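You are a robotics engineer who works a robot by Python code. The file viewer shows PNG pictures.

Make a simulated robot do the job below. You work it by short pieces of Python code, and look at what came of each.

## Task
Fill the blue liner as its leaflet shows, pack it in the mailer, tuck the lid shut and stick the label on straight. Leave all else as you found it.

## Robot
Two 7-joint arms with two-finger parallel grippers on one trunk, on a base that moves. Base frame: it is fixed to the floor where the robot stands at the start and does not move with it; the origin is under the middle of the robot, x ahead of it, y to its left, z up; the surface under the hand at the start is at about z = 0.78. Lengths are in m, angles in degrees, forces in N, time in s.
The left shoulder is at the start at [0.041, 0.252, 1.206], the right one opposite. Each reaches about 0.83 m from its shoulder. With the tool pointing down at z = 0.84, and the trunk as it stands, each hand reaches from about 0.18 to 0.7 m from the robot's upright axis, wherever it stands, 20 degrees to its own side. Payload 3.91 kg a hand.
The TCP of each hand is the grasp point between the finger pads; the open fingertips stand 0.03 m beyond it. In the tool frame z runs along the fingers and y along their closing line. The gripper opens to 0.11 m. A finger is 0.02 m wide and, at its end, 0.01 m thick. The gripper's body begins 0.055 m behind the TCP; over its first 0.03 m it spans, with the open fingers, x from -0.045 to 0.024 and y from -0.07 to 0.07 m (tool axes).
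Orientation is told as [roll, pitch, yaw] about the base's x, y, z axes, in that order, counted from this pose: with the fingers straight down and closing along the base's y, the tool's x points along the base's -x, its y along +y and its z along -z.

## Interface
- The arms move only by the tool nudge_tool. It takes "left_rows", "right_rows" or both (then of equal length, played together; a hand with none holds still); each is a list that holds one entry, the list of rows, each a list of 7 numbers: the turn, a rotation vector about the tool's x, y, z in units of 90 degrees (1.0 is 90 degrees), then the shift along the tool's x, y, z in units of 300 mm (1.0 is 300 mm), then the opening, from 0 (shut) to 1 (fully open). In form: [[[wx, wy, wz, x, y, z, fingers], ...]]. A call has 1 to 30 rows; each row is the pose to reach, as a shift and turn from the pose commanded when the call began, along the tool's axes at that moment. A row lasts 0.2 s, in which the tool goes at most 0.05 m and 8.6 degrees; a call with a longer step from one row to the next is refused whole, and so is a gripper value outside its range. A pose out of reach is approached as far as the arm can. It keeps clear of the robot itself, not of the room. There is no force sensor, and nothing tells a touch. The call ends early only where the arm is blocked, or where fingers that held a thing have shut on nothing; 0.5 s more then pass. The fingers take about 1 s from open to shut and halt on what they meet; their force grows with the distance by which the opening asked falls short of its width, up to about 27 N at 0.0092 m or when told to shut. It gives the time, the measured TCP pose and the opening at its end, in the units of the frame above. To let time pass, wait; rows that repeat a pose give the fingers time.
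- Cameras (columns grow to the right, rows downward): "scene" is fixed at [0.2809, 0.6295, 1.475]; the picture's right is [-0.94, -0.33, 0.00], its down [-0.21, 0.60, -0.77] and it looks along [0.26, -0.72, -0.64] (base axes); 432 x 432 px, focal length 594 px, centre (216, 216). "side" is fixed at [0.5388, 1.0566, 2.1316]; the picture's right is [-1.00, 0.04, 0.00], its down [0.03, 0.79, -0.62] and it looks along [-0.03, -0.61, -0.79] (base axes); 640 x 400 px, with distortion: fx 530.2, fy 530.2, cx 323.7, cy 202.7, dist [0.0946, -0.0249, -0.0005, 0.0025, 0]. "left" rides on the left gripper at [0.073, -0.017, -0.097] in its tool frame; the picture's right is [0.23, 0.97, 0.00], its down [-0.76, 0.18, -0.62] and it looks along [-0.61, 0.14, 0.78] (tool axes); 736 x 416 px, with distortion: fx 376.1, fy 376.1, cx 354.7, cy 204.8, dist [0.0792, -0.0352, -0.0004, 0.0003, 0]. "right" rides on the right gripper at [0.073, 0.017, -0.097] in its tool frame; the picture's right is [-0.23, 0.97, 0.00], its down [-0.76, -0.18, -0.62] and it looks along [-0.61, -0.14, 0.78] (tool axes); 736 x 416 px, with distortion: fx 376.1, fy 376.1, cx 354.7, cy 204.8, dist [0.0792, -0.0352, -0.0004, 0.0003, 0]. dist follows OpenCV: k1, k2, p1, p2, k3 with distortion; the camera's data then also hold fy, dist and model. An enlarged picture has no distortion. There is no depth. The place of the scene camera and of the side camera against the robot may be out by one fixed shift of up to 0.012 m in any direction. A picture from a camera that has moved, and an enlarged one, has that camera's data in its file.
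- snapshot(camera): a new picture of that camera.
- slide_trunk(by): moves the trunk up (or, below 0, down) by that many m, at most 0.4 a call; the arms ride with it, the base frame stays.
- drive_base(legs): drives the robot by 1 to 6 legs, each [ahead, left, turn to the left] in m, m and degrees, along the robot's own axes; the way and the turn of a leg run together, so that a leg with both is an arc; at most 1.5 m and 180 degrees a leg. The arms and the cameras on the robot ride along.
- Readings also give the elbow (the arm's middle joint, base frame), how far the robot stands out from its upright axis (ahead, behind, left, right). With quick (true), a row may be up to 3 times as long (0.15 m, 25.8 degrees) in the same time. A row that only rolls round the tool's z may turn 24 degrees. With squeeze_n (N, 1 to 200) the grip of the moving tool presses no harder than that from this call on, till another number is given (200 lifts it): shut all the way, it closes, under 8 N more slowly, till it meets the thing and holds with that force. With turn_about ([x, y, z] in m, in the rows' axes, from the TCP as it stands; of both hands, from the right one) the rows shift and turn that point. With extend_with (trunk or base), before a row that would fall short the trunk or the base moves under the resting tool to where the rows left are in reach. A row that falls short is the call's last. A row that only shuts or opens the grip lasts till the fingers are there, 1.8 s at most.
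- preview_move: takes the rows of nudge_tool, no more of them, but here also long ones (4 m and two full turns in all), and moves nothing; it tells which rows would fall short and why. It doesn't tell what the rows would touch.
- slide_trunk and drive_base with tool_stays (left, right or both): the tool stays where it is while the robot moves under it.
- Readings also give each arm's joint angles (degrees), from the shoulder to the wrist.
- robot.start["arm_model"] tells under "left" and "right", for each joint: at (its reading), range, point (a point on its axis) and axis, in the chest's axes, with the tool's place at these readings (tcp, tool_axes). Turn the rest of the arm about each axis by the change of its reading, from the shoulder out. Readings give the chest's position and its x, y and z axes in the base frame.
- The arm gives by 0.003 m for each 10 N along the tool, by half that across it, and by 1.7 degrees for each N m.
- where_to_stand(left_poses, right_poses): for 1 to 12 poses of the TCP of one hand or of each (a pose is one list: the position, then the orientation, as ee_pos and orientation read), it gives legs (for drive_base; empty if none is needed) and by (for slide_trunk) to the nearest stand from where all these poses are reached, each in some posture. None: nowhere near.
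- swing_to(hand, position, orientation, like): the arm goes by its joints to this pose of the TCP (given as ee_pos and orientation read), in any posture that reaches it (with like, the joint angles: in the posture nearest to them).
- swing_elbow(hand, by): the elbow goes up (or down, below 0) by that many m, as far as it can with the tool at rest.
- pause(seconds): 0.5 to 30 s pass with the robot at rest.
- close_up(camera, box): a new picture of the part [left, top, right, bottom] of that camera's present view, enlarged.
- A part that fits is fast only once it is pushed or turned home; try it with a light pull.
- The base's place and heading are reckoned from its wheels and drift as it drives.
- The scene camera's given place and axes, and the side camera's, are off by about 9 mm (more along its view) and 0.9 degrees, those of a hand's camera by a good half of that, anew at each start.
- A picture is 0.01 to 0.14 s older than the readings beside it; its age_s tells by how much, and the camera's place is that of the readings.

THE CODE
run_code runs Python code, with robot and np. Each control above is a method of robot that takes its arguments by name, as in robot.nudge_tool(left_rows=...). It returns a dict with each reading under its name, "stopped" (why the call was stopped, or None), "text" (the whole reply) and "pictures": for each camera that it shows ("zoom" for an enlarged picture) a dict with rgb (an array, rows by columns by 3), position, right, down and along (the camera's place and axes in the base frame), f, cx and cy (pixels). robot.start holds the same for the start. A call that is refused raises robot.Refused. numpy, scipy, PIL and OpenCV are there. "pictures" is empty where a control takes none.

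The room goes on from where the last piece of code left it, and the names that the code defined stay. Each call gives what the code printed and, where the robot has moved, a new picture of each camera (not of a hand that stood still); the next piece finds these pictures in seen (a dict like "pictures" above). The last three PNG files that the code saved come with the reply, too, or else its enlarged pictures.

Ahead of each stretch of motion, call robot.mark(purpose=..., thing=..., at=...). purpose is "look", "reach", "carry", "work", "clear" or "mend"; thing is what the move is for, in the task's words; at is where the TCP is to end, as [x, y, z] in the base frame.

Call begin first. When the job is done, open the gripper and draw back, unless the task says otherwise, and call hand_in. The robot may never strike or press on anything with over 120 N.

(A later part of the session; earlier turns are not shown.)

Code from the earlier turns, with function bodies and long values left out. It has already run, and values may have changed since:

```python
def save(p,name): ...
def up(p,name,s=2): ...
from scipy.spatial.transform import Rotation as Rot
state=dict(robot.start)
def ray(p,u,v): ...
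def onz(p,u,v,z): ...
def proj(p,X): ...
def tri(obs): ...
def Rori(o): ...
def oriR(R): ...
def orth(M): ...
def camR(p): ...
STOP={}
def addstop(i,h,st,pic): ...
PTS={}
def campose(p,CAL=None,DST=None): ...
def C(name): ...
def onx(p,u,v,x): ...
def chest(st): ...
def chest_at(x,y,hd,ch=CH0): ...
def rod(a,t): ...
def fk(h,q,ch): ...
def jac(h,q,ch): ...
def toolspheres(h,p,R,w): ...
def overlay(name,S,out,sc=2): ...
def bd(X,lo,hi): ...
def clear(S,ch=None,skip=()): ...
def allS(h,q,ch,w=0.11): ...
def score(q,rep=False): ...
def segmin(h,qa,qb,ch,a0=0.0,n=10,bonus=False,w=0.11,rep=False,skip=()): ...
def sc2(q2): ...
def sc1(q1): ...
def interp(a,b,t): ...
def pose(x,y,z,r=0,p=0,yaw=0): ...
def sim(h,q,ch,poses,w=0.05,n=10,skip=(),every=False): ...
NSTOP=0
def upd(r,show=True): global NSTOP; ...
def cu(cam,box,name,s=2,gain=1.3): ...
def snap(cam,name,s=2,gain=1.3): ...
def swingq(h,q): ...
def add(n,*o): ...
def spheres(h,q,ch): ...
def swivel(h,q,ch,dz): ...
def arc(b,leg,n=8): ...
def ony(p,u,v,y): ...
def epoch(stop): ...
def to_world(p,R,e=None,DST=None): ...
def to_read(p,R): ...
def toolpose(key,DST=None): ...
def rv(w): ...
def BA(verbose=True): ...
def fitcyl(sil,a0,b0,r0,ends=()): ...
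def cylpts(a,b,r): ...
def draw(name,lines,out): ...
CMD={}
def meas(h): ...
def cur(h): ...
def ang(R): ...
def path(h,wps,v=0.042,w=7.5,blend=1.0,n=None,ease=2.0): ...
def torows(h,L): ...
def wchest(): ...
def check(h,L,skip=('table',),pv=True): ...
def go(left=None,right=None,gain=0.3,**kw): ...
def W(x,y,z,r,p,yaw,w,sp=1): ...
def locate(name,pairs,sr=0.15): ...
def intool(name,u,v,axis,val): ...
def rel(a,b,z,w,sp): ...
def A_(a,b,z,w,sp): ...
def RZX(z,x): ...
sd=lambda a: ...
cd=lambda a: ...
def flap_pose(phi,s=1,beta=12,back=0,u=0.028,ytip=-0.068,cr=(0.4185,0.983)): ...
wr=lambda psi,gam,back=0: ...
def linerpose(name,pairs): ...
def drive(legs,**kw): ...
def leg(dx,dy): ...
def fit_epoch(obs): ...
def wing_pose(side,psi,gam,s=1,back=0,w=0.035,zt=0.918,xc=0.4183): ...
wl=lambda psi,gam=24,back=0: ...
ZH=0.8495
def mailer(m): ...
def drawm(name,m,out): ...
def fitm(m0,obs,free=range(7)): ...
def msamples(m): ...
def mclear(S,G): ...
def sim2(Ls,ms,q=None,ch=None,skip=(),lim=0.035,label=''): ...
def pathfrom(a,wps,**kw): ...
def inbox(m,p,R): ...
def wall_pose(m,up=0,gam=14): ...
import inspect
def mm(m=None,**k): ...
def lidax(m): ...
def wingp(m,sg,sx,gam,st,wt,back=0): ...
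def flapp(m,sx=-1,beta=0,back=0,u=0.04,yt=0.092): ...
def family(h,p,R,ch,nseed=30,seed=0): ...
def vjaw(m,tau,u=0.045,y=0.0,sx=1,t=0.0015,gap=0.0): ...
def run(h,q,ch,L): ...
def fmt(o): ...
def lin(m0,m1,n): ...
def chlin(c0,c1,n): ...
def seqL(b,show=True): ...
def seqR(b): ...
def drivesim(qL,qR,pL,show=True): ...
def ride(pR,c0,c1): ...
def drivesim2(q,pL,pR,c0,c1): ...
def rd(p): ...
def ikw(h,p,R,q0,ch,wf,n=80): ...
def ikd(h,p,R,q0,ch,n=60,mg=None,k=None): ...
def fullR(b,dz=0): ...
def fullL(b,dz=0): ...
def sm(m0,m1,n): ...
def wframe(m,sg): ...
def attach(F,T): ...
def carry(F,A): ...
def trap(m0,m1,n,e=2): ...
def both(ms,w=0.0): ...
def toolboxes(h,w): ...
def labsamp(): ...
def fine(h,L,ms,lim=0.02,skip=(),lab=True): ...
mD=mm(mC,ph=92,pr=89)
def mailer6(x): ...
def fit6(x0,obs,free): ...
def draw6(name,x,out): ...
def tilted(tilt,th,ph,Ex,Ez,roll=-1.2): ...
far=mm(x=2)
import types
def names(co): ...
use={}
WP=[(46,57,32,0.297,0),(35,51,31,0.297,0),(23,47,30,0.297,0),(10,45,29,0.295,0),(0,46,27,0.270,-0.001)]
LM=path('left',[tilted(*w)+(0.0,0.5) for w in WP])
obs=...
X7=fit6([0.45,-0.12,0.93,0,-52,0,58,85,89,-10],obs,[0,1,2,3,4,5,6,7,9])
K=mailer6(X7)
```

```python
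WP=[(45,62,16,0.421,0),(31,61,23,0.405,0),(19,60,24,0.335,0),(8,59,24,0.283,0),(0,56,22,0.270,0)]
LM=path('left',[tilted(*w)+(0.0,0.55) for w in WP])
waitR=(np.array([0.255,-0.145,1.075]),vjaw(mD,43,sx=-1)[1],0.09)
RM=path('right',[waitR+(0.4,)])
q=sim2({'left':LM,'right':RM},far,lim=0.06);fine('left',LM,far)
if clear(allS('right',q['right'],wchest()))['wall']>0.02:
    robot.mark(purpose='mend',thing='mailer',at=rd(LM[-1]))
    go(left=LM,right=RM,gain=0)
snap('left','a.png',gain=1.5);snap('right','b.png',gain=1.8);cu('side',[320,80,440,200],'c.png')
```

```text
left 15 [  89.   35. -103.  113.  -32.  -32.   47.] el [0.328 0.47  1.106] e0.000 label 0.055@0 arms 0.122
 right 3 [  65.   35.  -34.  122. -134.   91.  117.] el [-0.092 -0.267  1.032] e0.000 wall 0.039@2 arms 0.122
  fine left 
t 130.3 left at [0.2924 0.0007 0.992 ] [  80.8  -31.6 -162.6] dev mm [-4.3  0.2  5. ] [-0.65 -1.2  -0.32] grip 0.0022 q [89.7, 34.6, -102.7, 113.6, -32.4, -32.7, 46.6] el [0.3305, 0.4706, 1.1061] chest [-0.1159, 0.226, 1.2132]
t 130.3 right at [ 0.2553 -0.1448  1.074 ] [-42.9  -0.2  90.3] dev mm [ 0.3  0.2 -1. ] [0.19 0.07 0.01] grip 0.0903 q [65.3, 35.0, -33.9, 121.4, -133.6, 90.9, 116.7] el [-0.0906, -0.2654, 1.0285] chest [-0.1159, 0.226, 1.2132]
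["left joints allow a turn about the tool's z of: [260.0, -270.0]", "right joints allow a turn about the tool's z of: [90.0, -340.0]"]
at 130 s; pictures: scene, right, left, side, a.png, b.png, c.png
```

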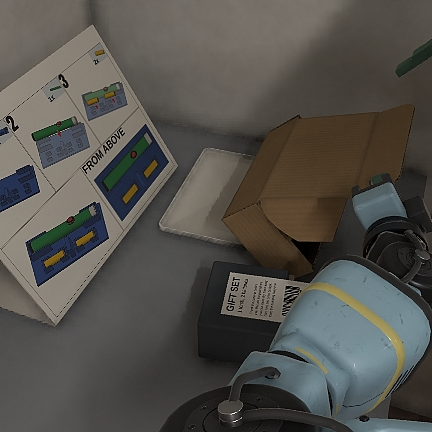

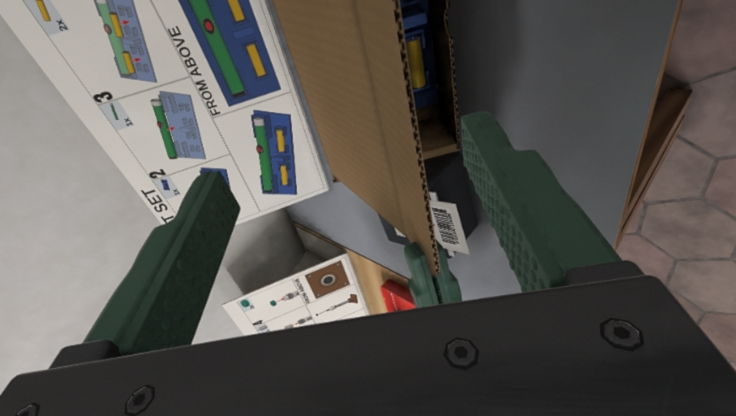

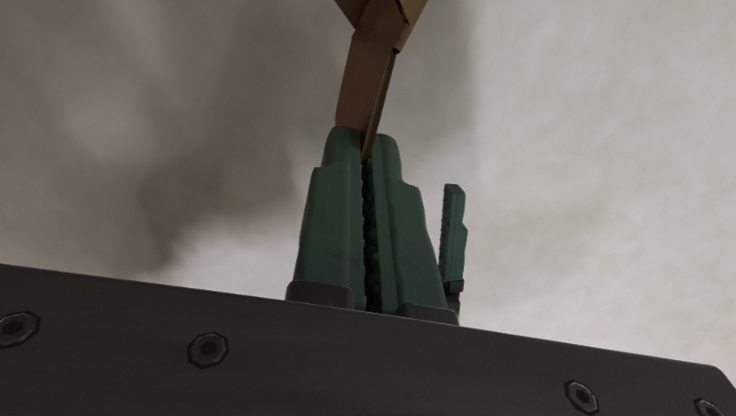

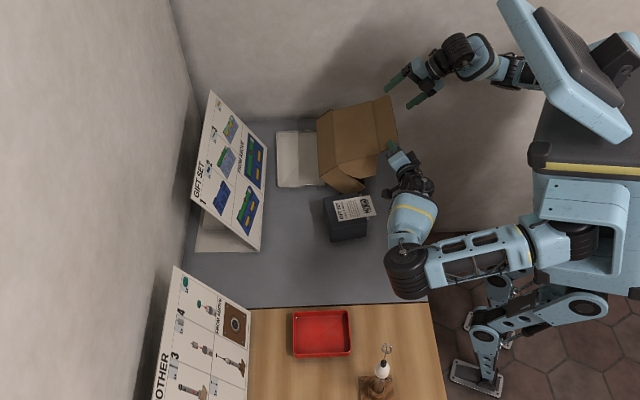

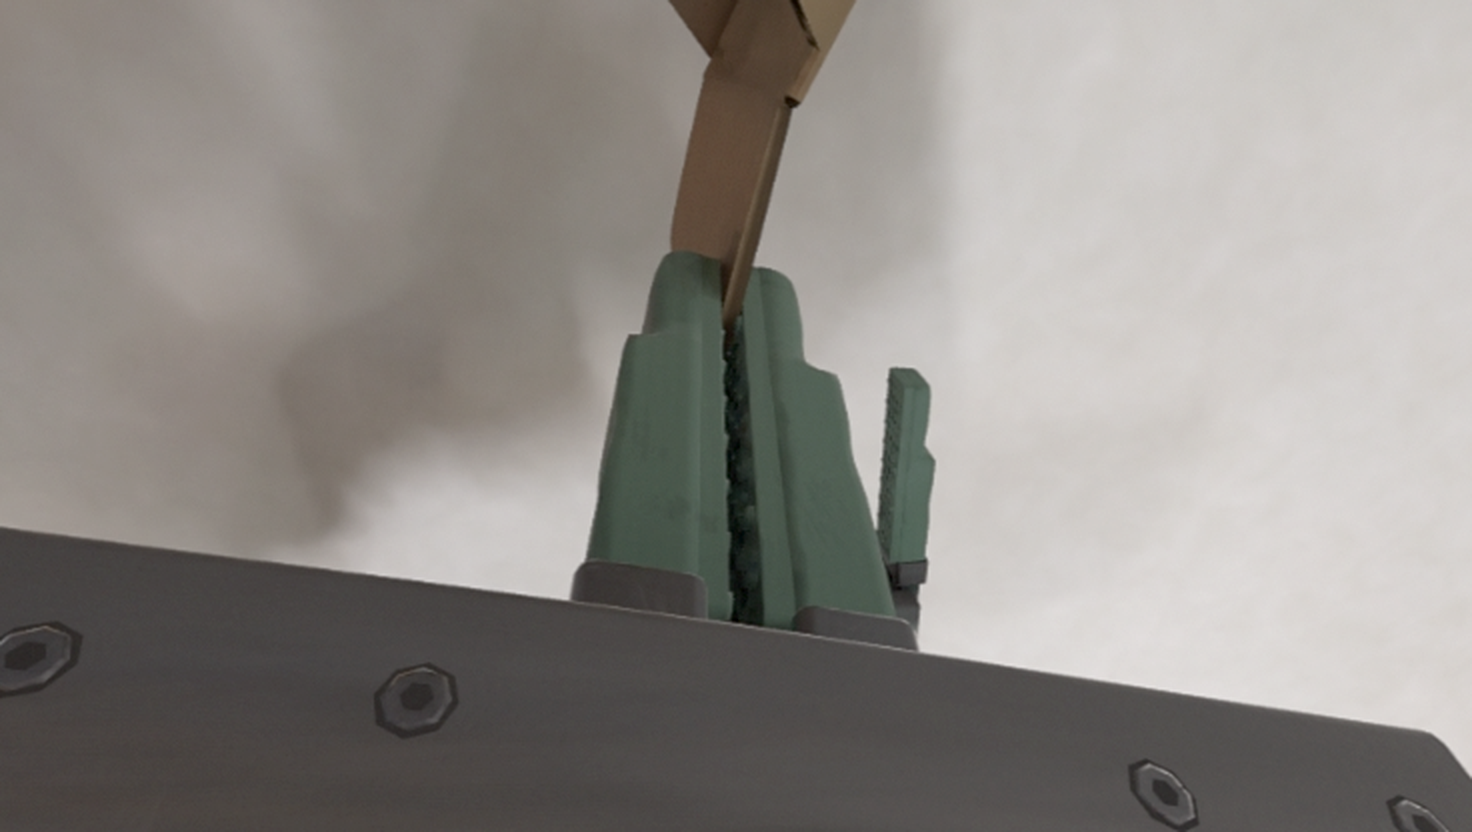

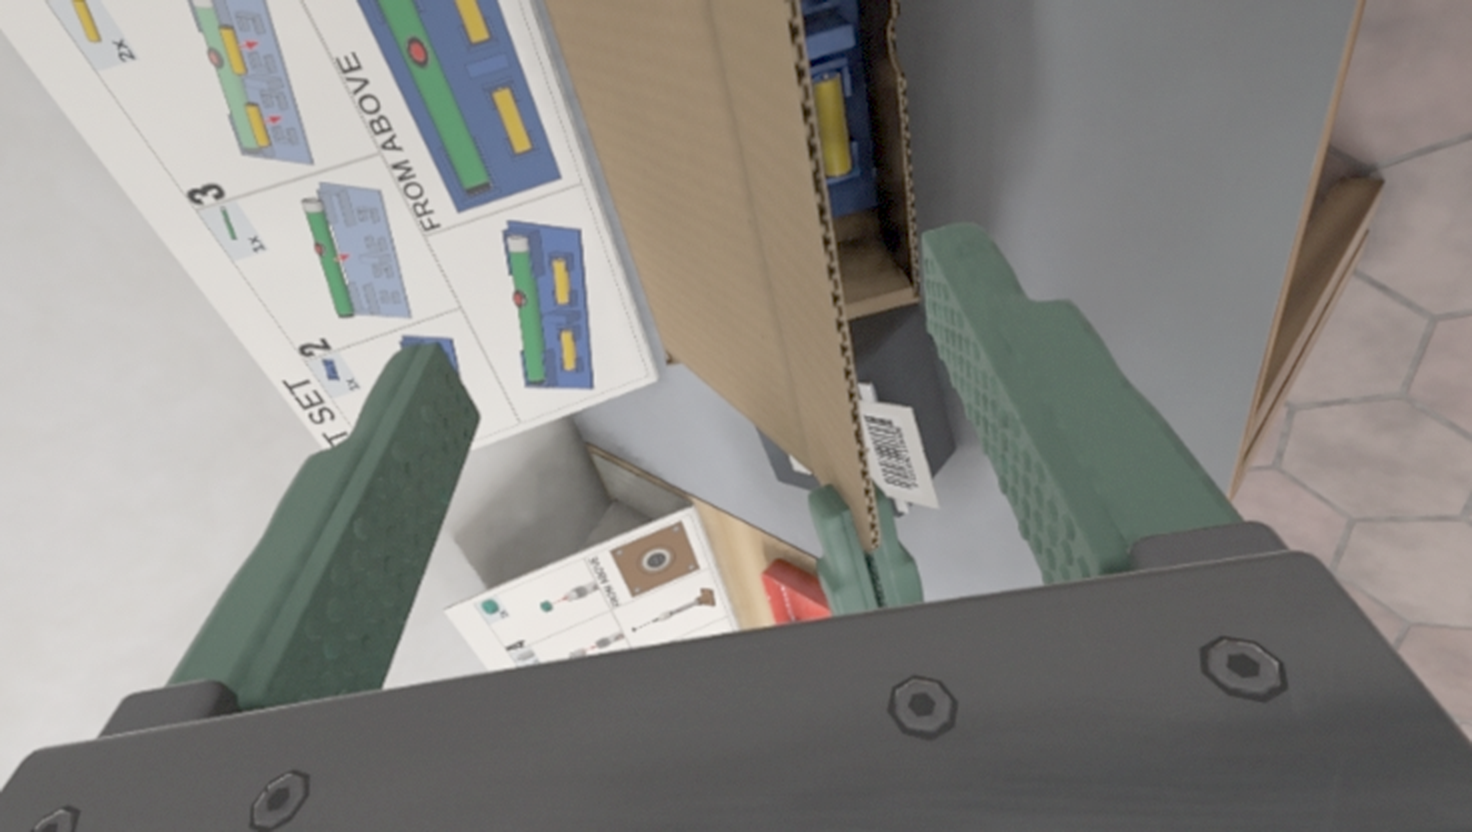

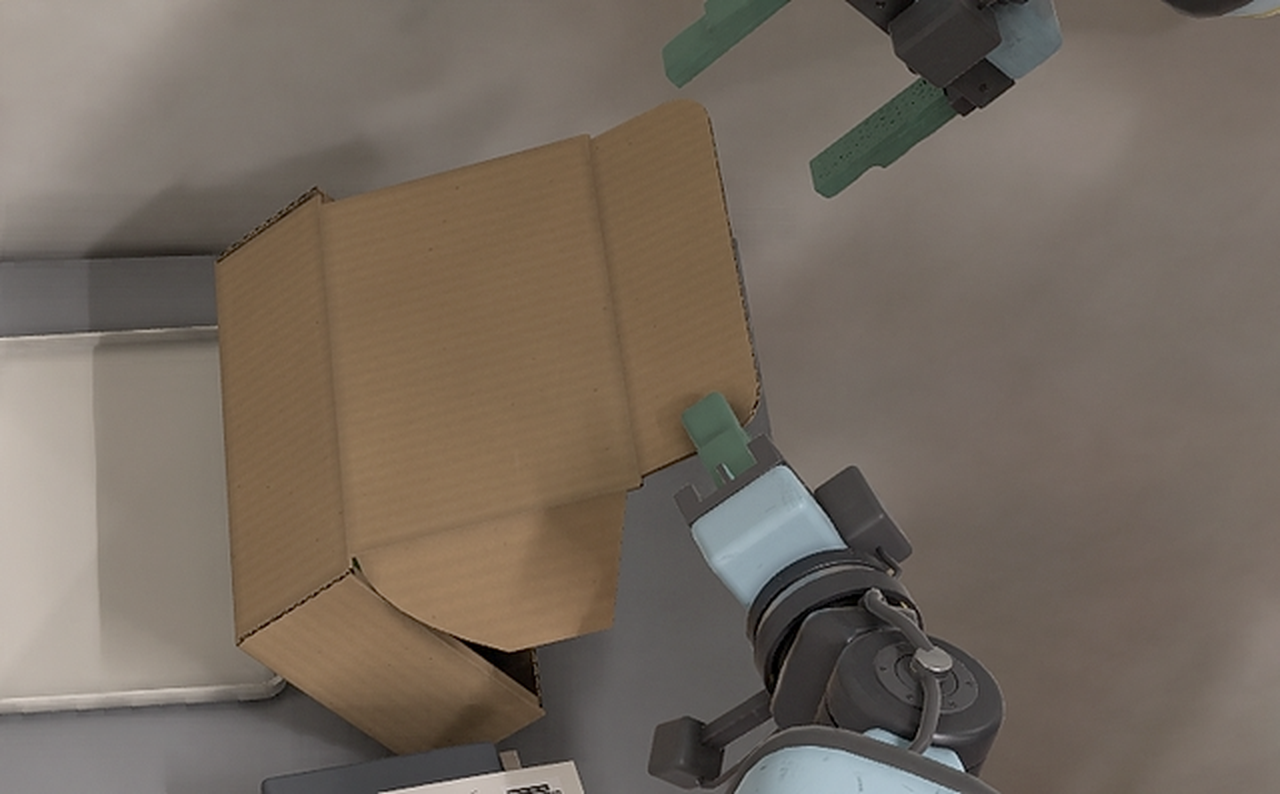

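```python
obs=[('c','BLb',237,643),('c','BLt',353,572),('c','BRb',216,261),('c','BRt',317,186),('c','FLt',543,714),('c','cL',642,487),('c','wLt',613,627),('c','wLc',510,652),('c','wLr',627,492),('c','cR',589,135),('a','cL',793,102),('b','FLt',918,303),('b','BLt',668,365),('c','fR1',664,101)]
X7=fit6([0.45,-0.12,0.93,0,-48,0,66,60,89,-15],obs,[0,1,2,3,4,5,6,7,9]);K=mailer6(X7)
for k in('FLb','FRb','cL','cR'):print(k,K[k])
Ex=(K['FLb'][0]+K['FRb'][0])/2
def atcrease(x,z,al):
    # left tool pose for a crease position and flap angle (below horizontal)
    a=tilted(0,90,al+90,0,0);return a[0]+np.array([x-0.1393,0,z-ZH-0.135]),a[1]
wps=[tilted(34,68,4,Ex,0)+(0.0,0.55),tilted(21,70,21,Ex,0)+(0.0,0.55),atcrease(Ex+0.005,1.03,-28)+(0.0,0.4),atcrease(0.335,1.025,-30)+(0.0,0.5)]
LM=path('left',wps);q=sim2({'left':LM},far,lim=0.06)
pr,Rr=cur('right');print([(pr+Rr@[0,s*0.05,0.03]).round(3) for s in(1,-1)],'flap tip',0.335-0.062*cd(30),1.025+0.031)
```

```text
[-3.  0. -4. -1. -3.  0.  0.  2.  1. -2.  3.  0.  2.  1. -0. -1.  6.  1.  2. -0.  1.  0.  3. -6. -2. -0. -1.  0.] 
 [  0.4596  -0.119    0.9298   0.4031 -48.1695   0.2087  64.3887  50.8695  89.     -18.9525]
FLb [0.4185 0.0072 0.7795]
FRb [ 0.42   -0.2444  0.7783]
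cL [ 0.3293 -0.004   0.968 ]
cR [ 0.3307 -0.236   0.9669]
 left 13 [ 101.   35. -107.  119.  -23.  -36.   44.] el [0.34  0.466 1.162] e0.000  arms 0.112
[array([ 0.239, -0.145,  1.019]), array([ 0.312, -0.145,  1.087])] flap tip 0.28130642496536484 1.0559999999999998
at 130 s; pictures: none, as the robot has not moved
```

```python
viewR=pose(0.185,-0.205,0.985,0,50,180)
RM=path('right',[viewR+(0.05,)]);
q=sim2({'left':LM,'right':RM},far,lim=0.06)
_,o,_=run('right',np.array(state['right_joint angles']),wchest(),RM);print(fmt(o))
if o['wall']>0.02:
    robot.mark(purpose='mend',thing='mailer',at=rd(LM[-1]))
    go(left=LM,right=RM,gain=0)
snap('left','a.png',gain=1.5);snap('right','b.png',gain=1.8);cu('side',[320,70,445,200],'c.png')
```

```text
left 13 [ 101.   35. -107.  119.  -23.  -36.   44.] el [0.34  0.466 1.162] e0.000  arms 0.129
 right 14 [  55.   66.  -49.  128. -138.   51.   36.] el [-0.246 -0.322  1.094] e0.000 wall -0.016@13 arms 0.129
wall -0.016 jl 16
at 130 s; pictures: a.png, b.png, c.png
```

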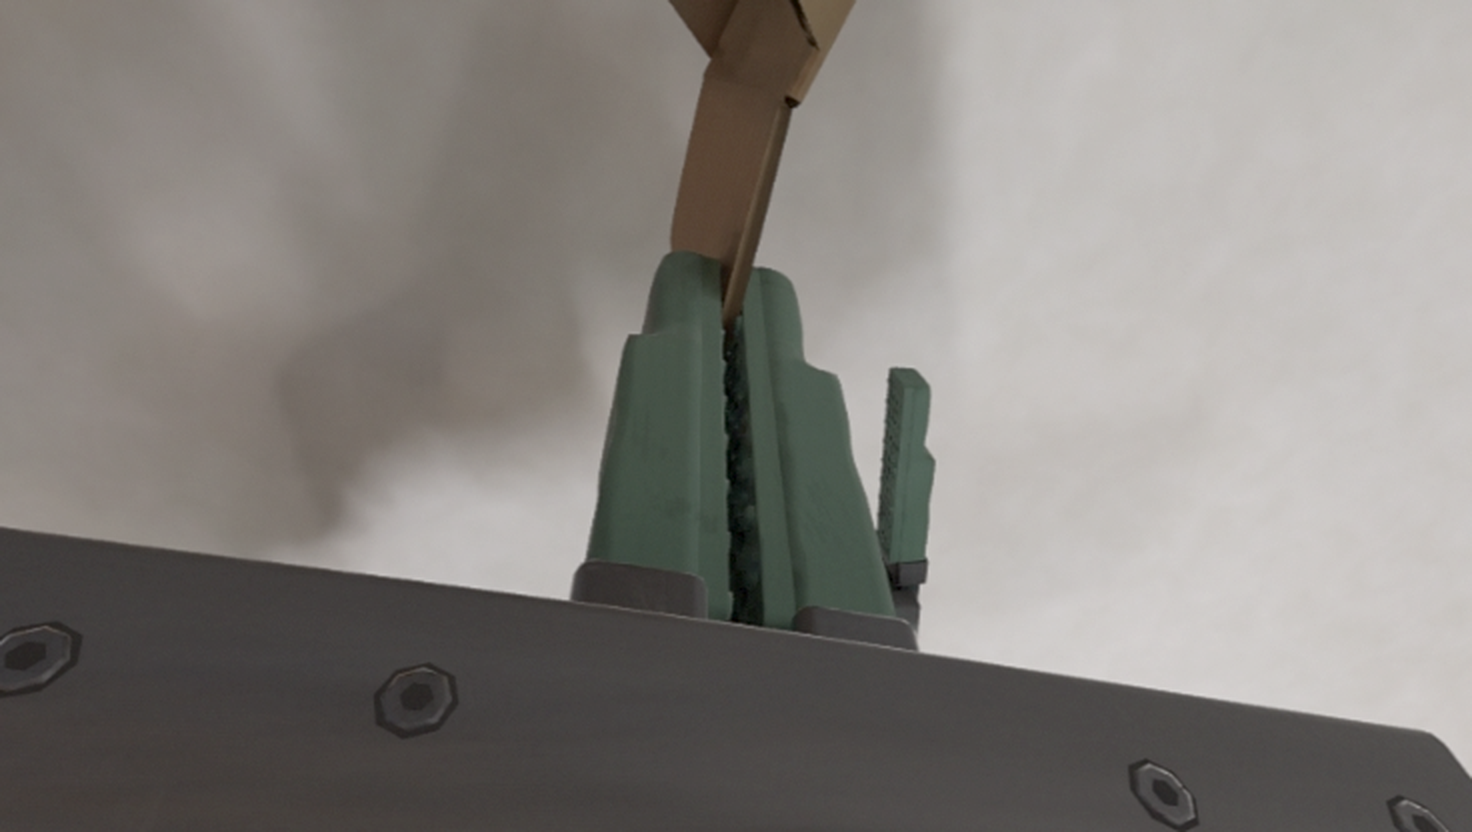

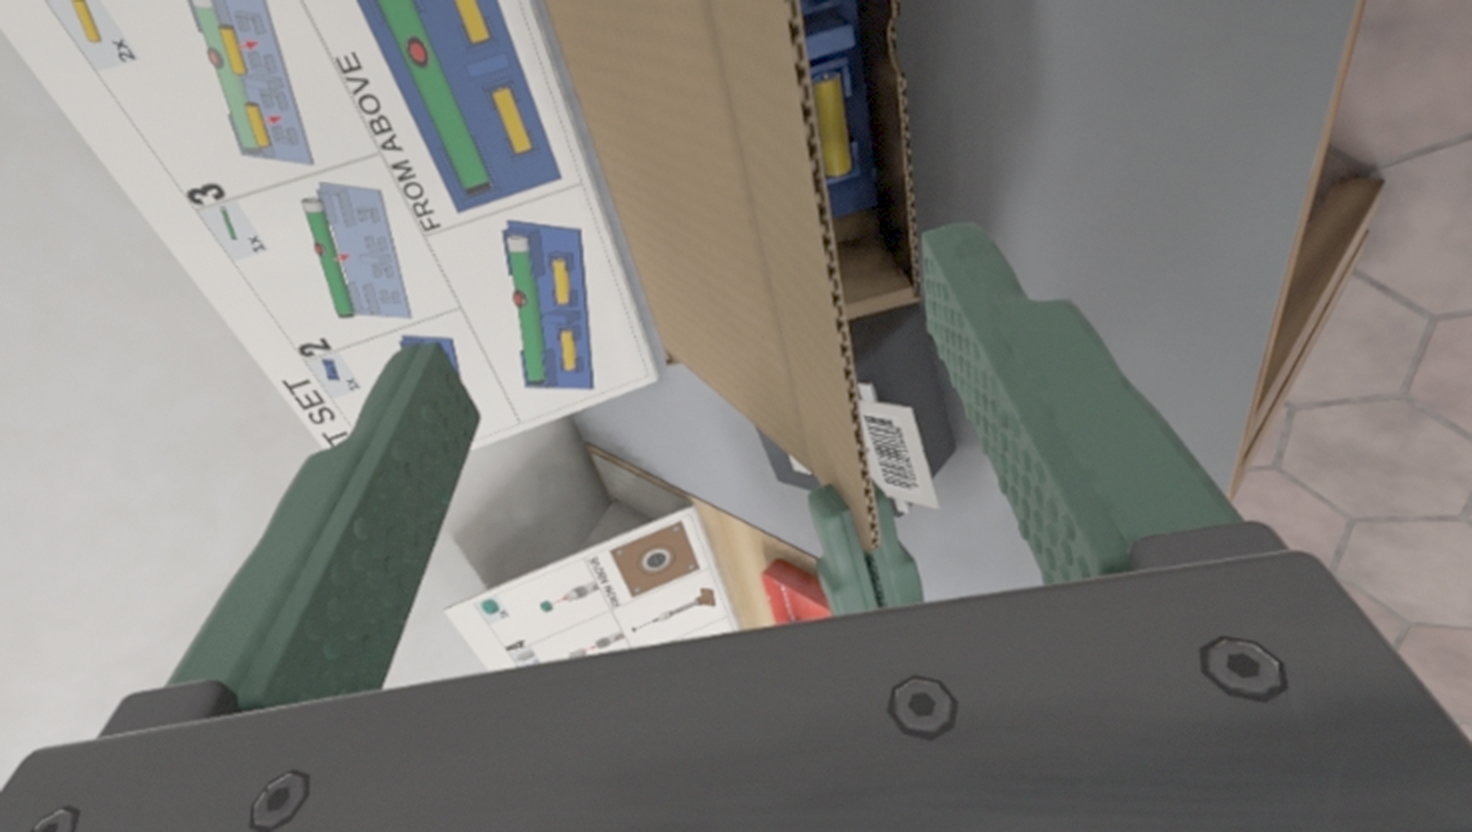

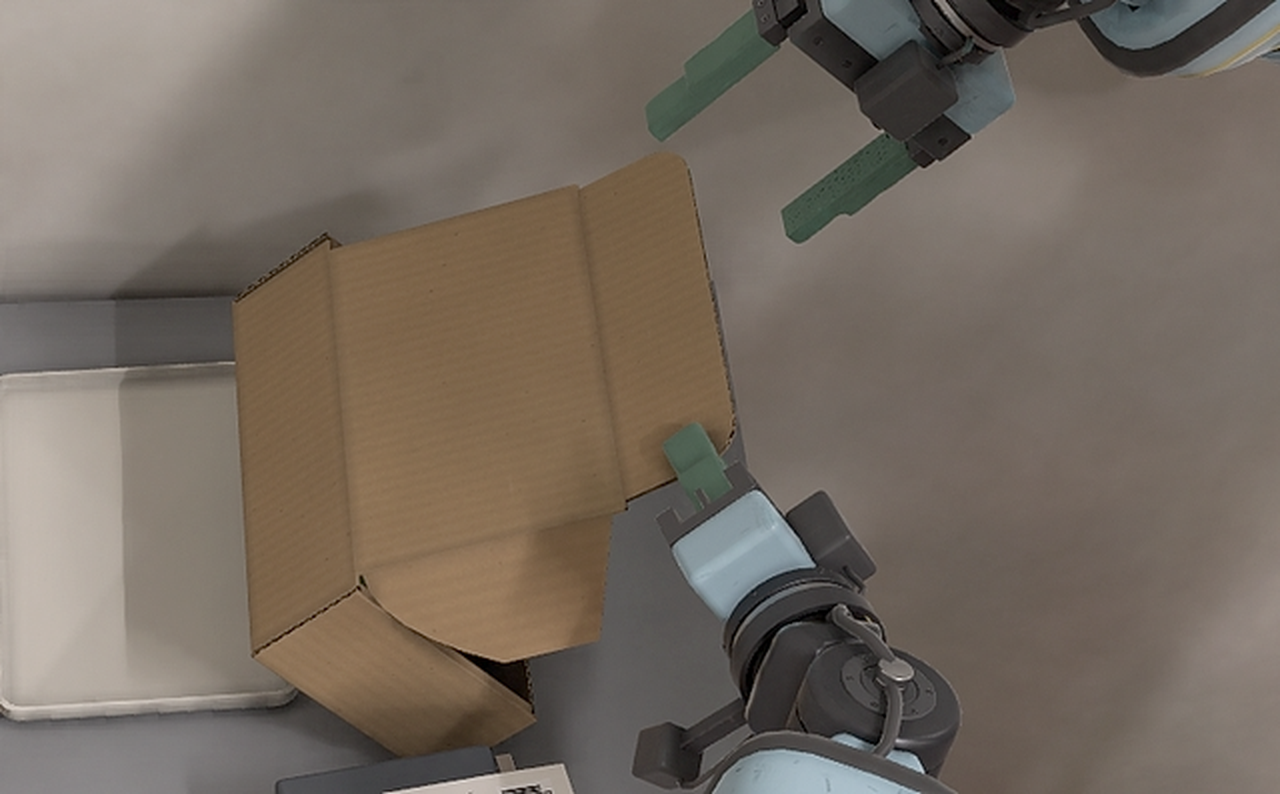

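```python
qr=np.array(state['right_joint angles'])
for P_ in[(0.22,-0.25,1.0,0,45,180),(0.225,-0.26,0.99,0,40,180),(0.22,-0.26,0.97,0,50,180),(0.22,-0.16,0.99,0,45,180),(0.21,-0.12,1.0,0,45,180)]:
    RM=path('right',[pose(*P_)+(0.05,)]);q,o,Q=run('right',qr,wchest(),RM);print(P_,q.round(0),fk('right',q,wchest())[2][3].round(3),fmt(o))
q1=swivel('right',qr,wchest(),-0.04);print(q1.round(0))
```

```text
(0.22, -0.25, 1.0, 0, 45, 180) [  62.   61.  -47.  116. -124.   58.   22.] [-0.211 -0.322  1.091] wall -0.016 jl 22
(0.225, -0.26, 0.99, 0, 40, 180) [  64.   58.  -47.  112. -121.   63.   19.] [-0.196 -0.32   1.087] wall -0.014 jl 22
(0.22, -0.26, 0.97, 0, 50, 180) [  58.   63.  -49.  114. -129.   46.   23.] [-0.228 -0.32   1.087] wall -0.014 jl 22
(0.22, -0.16, 0.99, 0, 45, 180) [  65.   54.  -55.  126. -138.   65.   39.] [-0.177 -0.313  1.072] wall -0.007 jl 18
(0.21, -0.12, 1.0, 0, 45, 180) [  67.   51.  -57.  132. -141.   72.   45.] [-0.16  -0.308  1.068] wall -0.002 jl 12
[  62.   30.  -28.  121. -137.   95.  112.]
at 130 s; pictures: none, as the robot has not moved
```

```python
RM=path('right',[(np.array([0.21,-0.15,0.985]),vjaw(mD,52,sx=-1)[1],0.05,0.7)])
q=sim2({'left':LM,'right':RM},far,lim=0.06)
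_,o,_=run('right',qr,wchest(),RM);print(fmt(o))
if o['wall']>0.02:
    robot.mark(purpose='mend',thing='mailer',at=rd(LM[-1]))
    go(left=LM,right=RM,gain=0)
snap('left','a.png',gain=1.5);snap('right','b.png',gain=1.8);cu('side',[320,70,445,200],'c.png')
```

```text
left 13 [ 101.   35. -107.  119.  -23.  -36.   44.] el [0.34  0.466 1.162] e0.000  arms 0.127
 right 6 [  42.   45.  -32.  130. -147.   68.  117.] el [-0.204 -0.263  0.99 ] e0.000 wall 0.039@1 arms 0.127
wall 0.039 jl 14
t 134.0 left at [ 0.2932 -0.0009  1.0487] [  81.2  -28.9 -162.8] dev mm [-3.  -1.4  0.8] [-0.15  0.06 -0.36] grip 0.002 q [102.2, 34.5, -107.9, 118.7, -24.4, -36.5, 45.9] el [0.3465, 0.4653, 1.1679] chest [-0.1152, 0.2256, 1.2139]
t 134.0 right at [ 0.2103 -0.1502  0.9834] [-52.    0.   90.2] dev mm [ 0.3 -0.2 -1.6] [-0.02  0.04 -0.04] grip 0.0501 q [40.8, 44.4, -30.8, 130.0, -147.0, 67.8, 116.4] el [-0.2037, -0.2597, 0.986] chest [-0.1152, 0.2256, 1.2139]
["left joints allow a turn about the tool's z of: [260.0, -260.0]", "right joints allow a turn about the tool's z of: [110.0, -350.0]"]
at 134 s; pictures: scene, right, left, side, a.png, b.png, c.png
```

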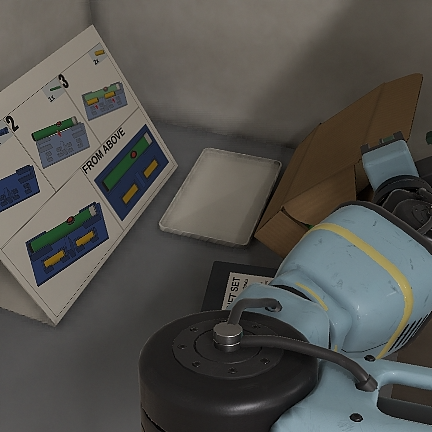

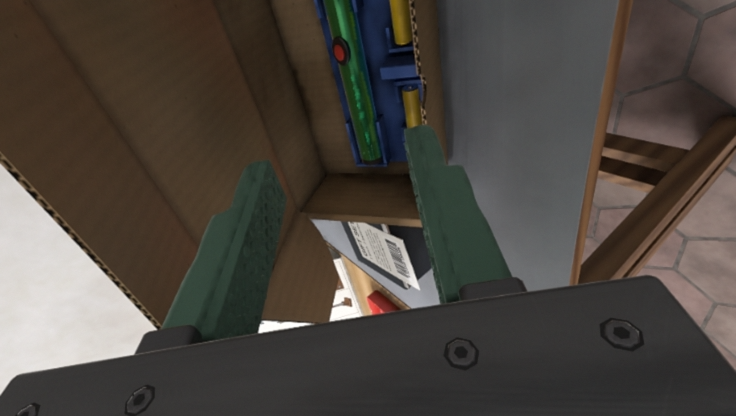

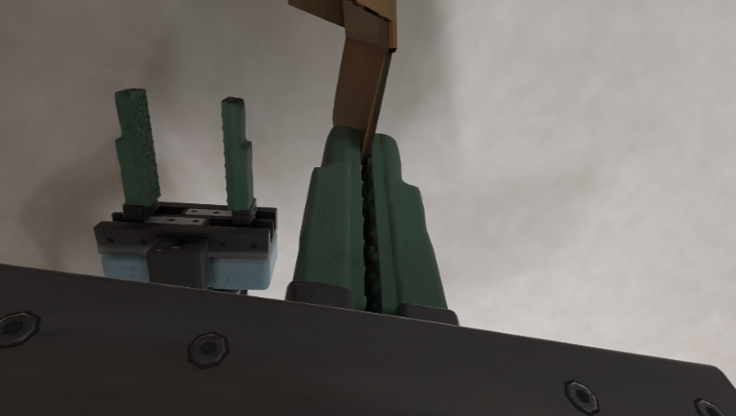

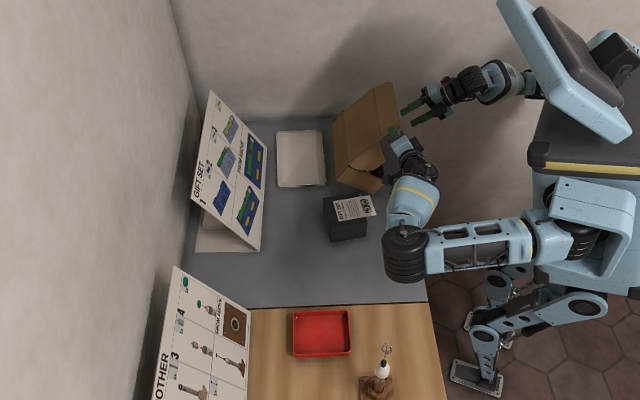

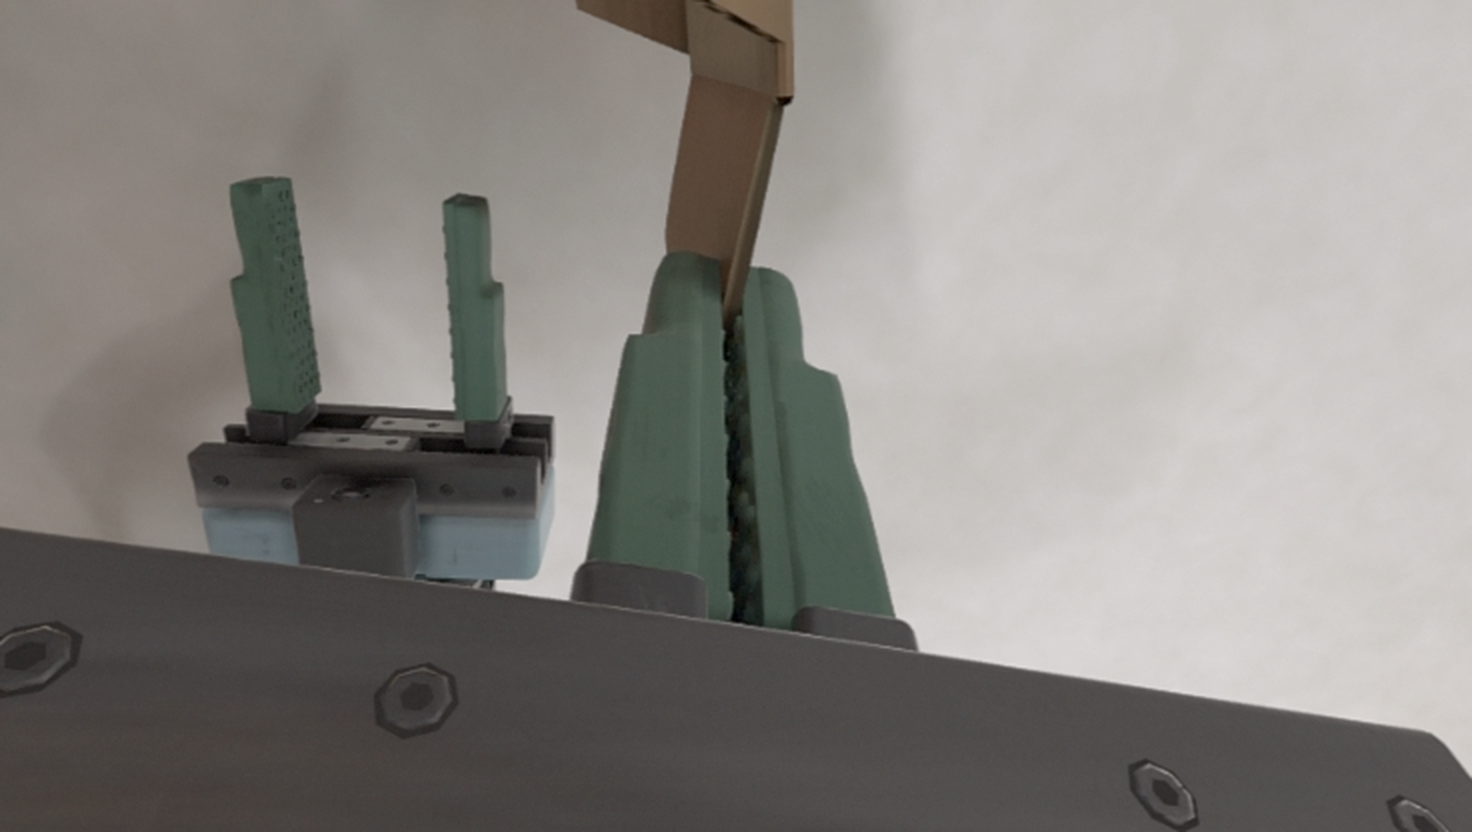

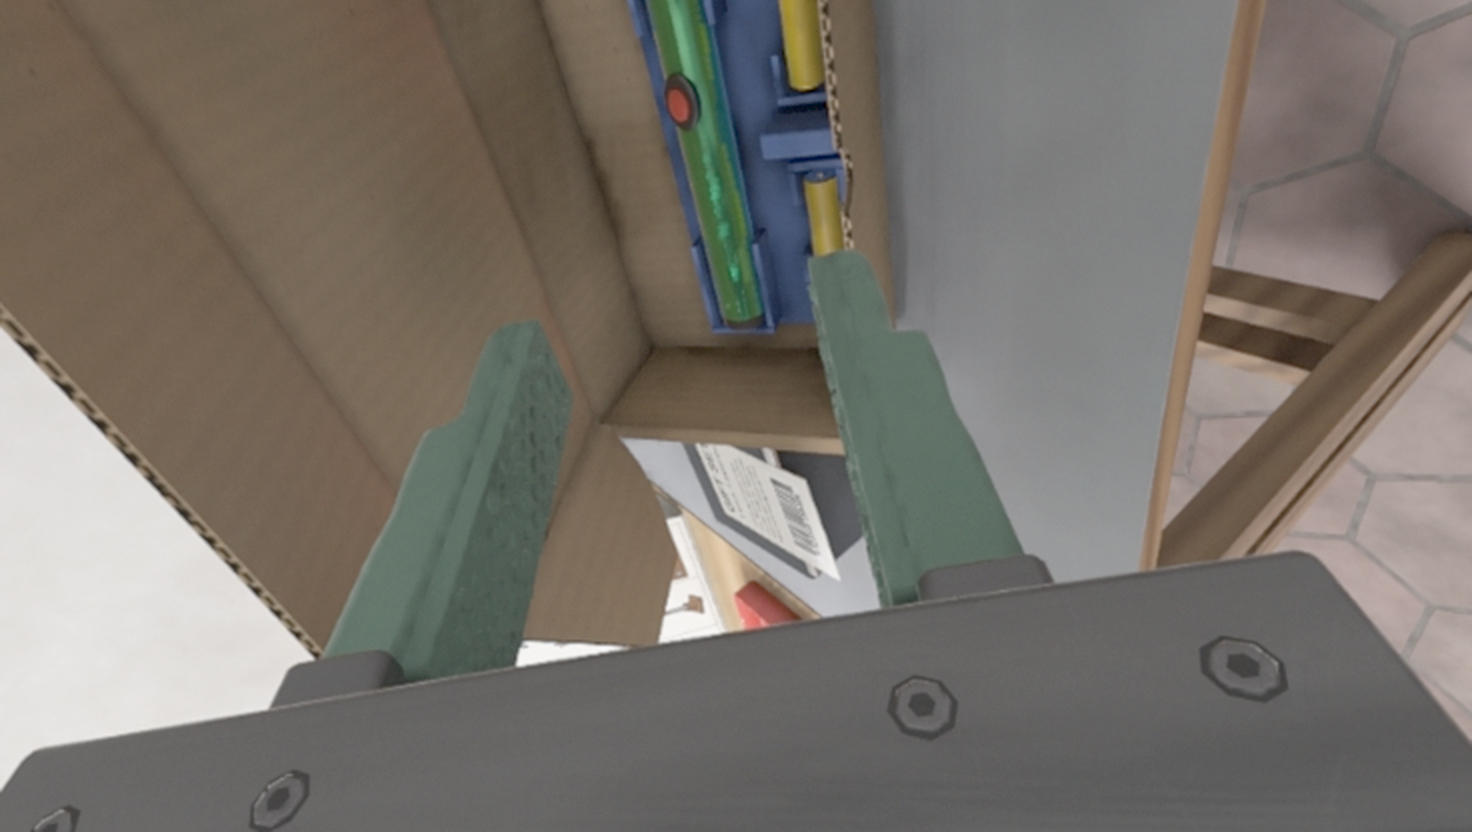

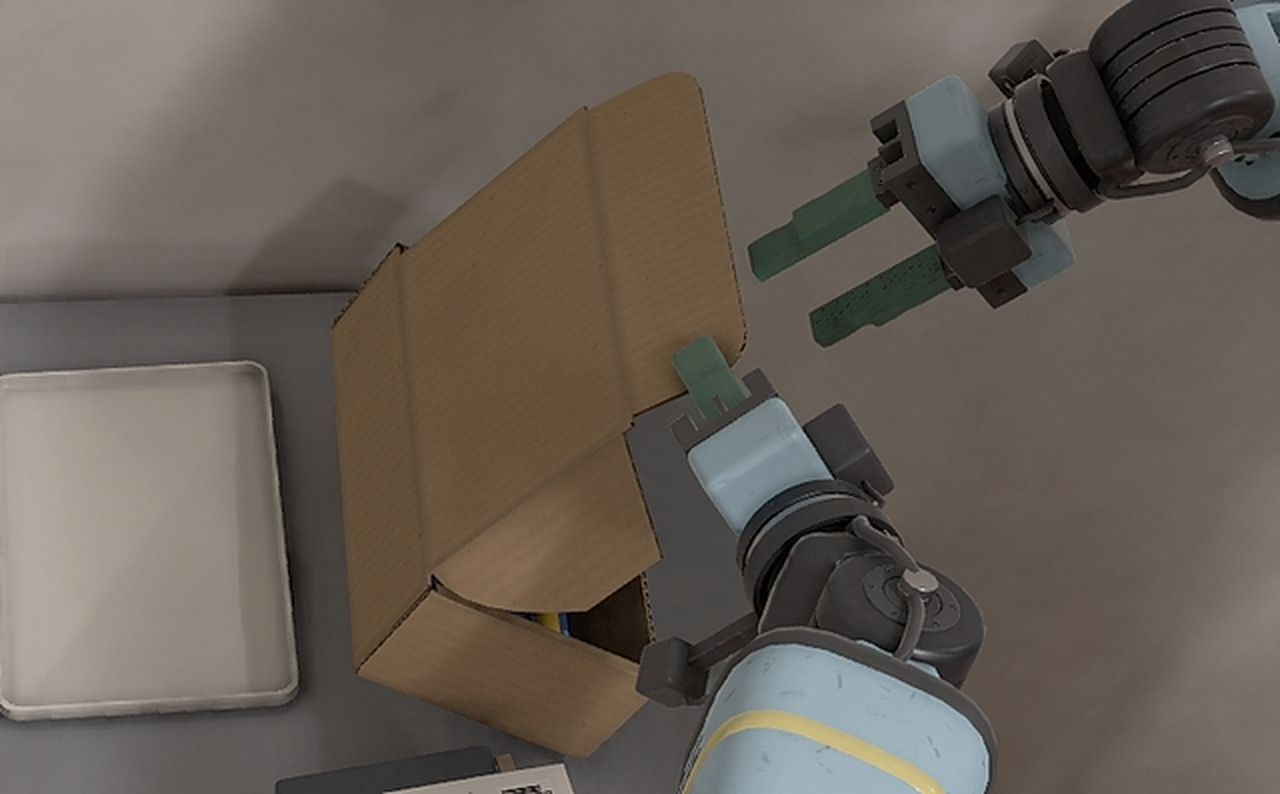

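```python
obs=[('c','BLb',355,672),('c','BLt',434,587),('c','BRb',331,326),('c','BRt',400,243),('c','FLb',579,758),('c','cL',634,425),('c','wLt',662,556),('c','wLc',587,611),('c','wLr',624,434),('c','cR',585,107),('a','cL',786,100),('b','BLi',600,422),('b','wLt',658,646),('c','fR1',657,74)]
X7=fit6([0.42,-0.12,0.93,0,-28,0,76,50,50,18],obs,[0,1,2,3,4,5,6,7,9]);K=mailer6(X7)
for k in('FLb','FRb','cL','cR'):print(k,K[k])
X7=fit6(X7,obs+[('a','wRt',577,8)],[8])
p,R=to_world(*meas('left'));print([ (k,(R.T@(K[k]-p)).round(4)) for k in('cL','cR')])
```

```text
[-2.  0. -5.  3. -2.  1. -1. -0.  2.  1.  2. -1.  5.  1.  4. -1.  5. -1.  3. -4.  0. -3. -2. -2. -1.  5.  2. -1.] 
 [  0.4224  -0.1191   0.9248   1.1716 -31.6994  -0.6177  78.827   49.5434  50.      15.0411]
FLb [0.3415 0.01   0.7945]
FRb [ 0.3403 -0.2415  0.7889]
cL [ 0.3311 -0.0049  1.0263]
cR [ 0.33   -0.2369  1.0211]
[-2.  0. -5.  3. -2.  1. -1. -0.  2.  1.  2. -1.  5.  1.  4. -1.  5. -1.  3. -4.  0. -3. -2. -2. -1.  5.  2. -1.  0.  2.] 
 [  0.4224  -0.1191   0.9248   1.1716 -31.6994  -0.6177  78.827   49.5434  48.7684  15.0411]
[('cL', array([ 0.0415, -0.0004,  0.0153])), ('cR', array([-0.0169, -0.0044,  0.2398]))]
at 134 s; pictures: none, as the robot has not moved
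```

```python
print({k:np.round(v,4) for k,v in PTS.items() if k.startswith('lin')})
LM=path('left',[atcrease(0.352,1.027,-50)+(0.0,0.6),atcrease(0.368,1.010,-68)+(0.0,0.6),atcrease(0.388,0.9825,-72)+(0.0,0.3)])
q=sim2({'left':LM},far,lim=0.06);fine('left',LM,far,lim=0.05)
robot.mark(purpose='mend',thing='mailer',at=rd(LM[-1]))
go(left=LM,gain=0)
snap('left','a.png',gain=1.5);snap('right','b.png',gain=1.8);cu('side',[320,70,445,200],'c.png')
```

```text
{'lin_NR': array([0.5257, 0.1281, 0.7816]), 'lin_NL': array([0.5254, 0.3231, 0.7814]), 'lin_FL': array([0.6167, 0.3232, 0.7815]), 'lin_FR': array([0.6169, 0.1282, 0.7814])}
 left 14 [  98.   38. -100.  101.   -4.   -6.   66.] el [0.338 0.481 1.154] e0.000  arms 0.129
  fine left 
t 137.1 left at [ 0.3721 -0.0013  1.0259] [  51.7  -66.6 -139.4] dev mm [-2.4 -1.8  0.5] [-0.4  -0.19 -0.03] grip 0.0016 q [97.7, 37.4, -98.9, 101.0, -2.8, -6.4, 63.9] el [0.3435, 0.4816, 1.151] chest [-0.1152, 0.2257, 1.2139]
["left joints allow a turn about the tool's z of: [330.0, -230.0]"]
at 137 s; pictures: scene, left, side, a.png, b.png, c.png
```

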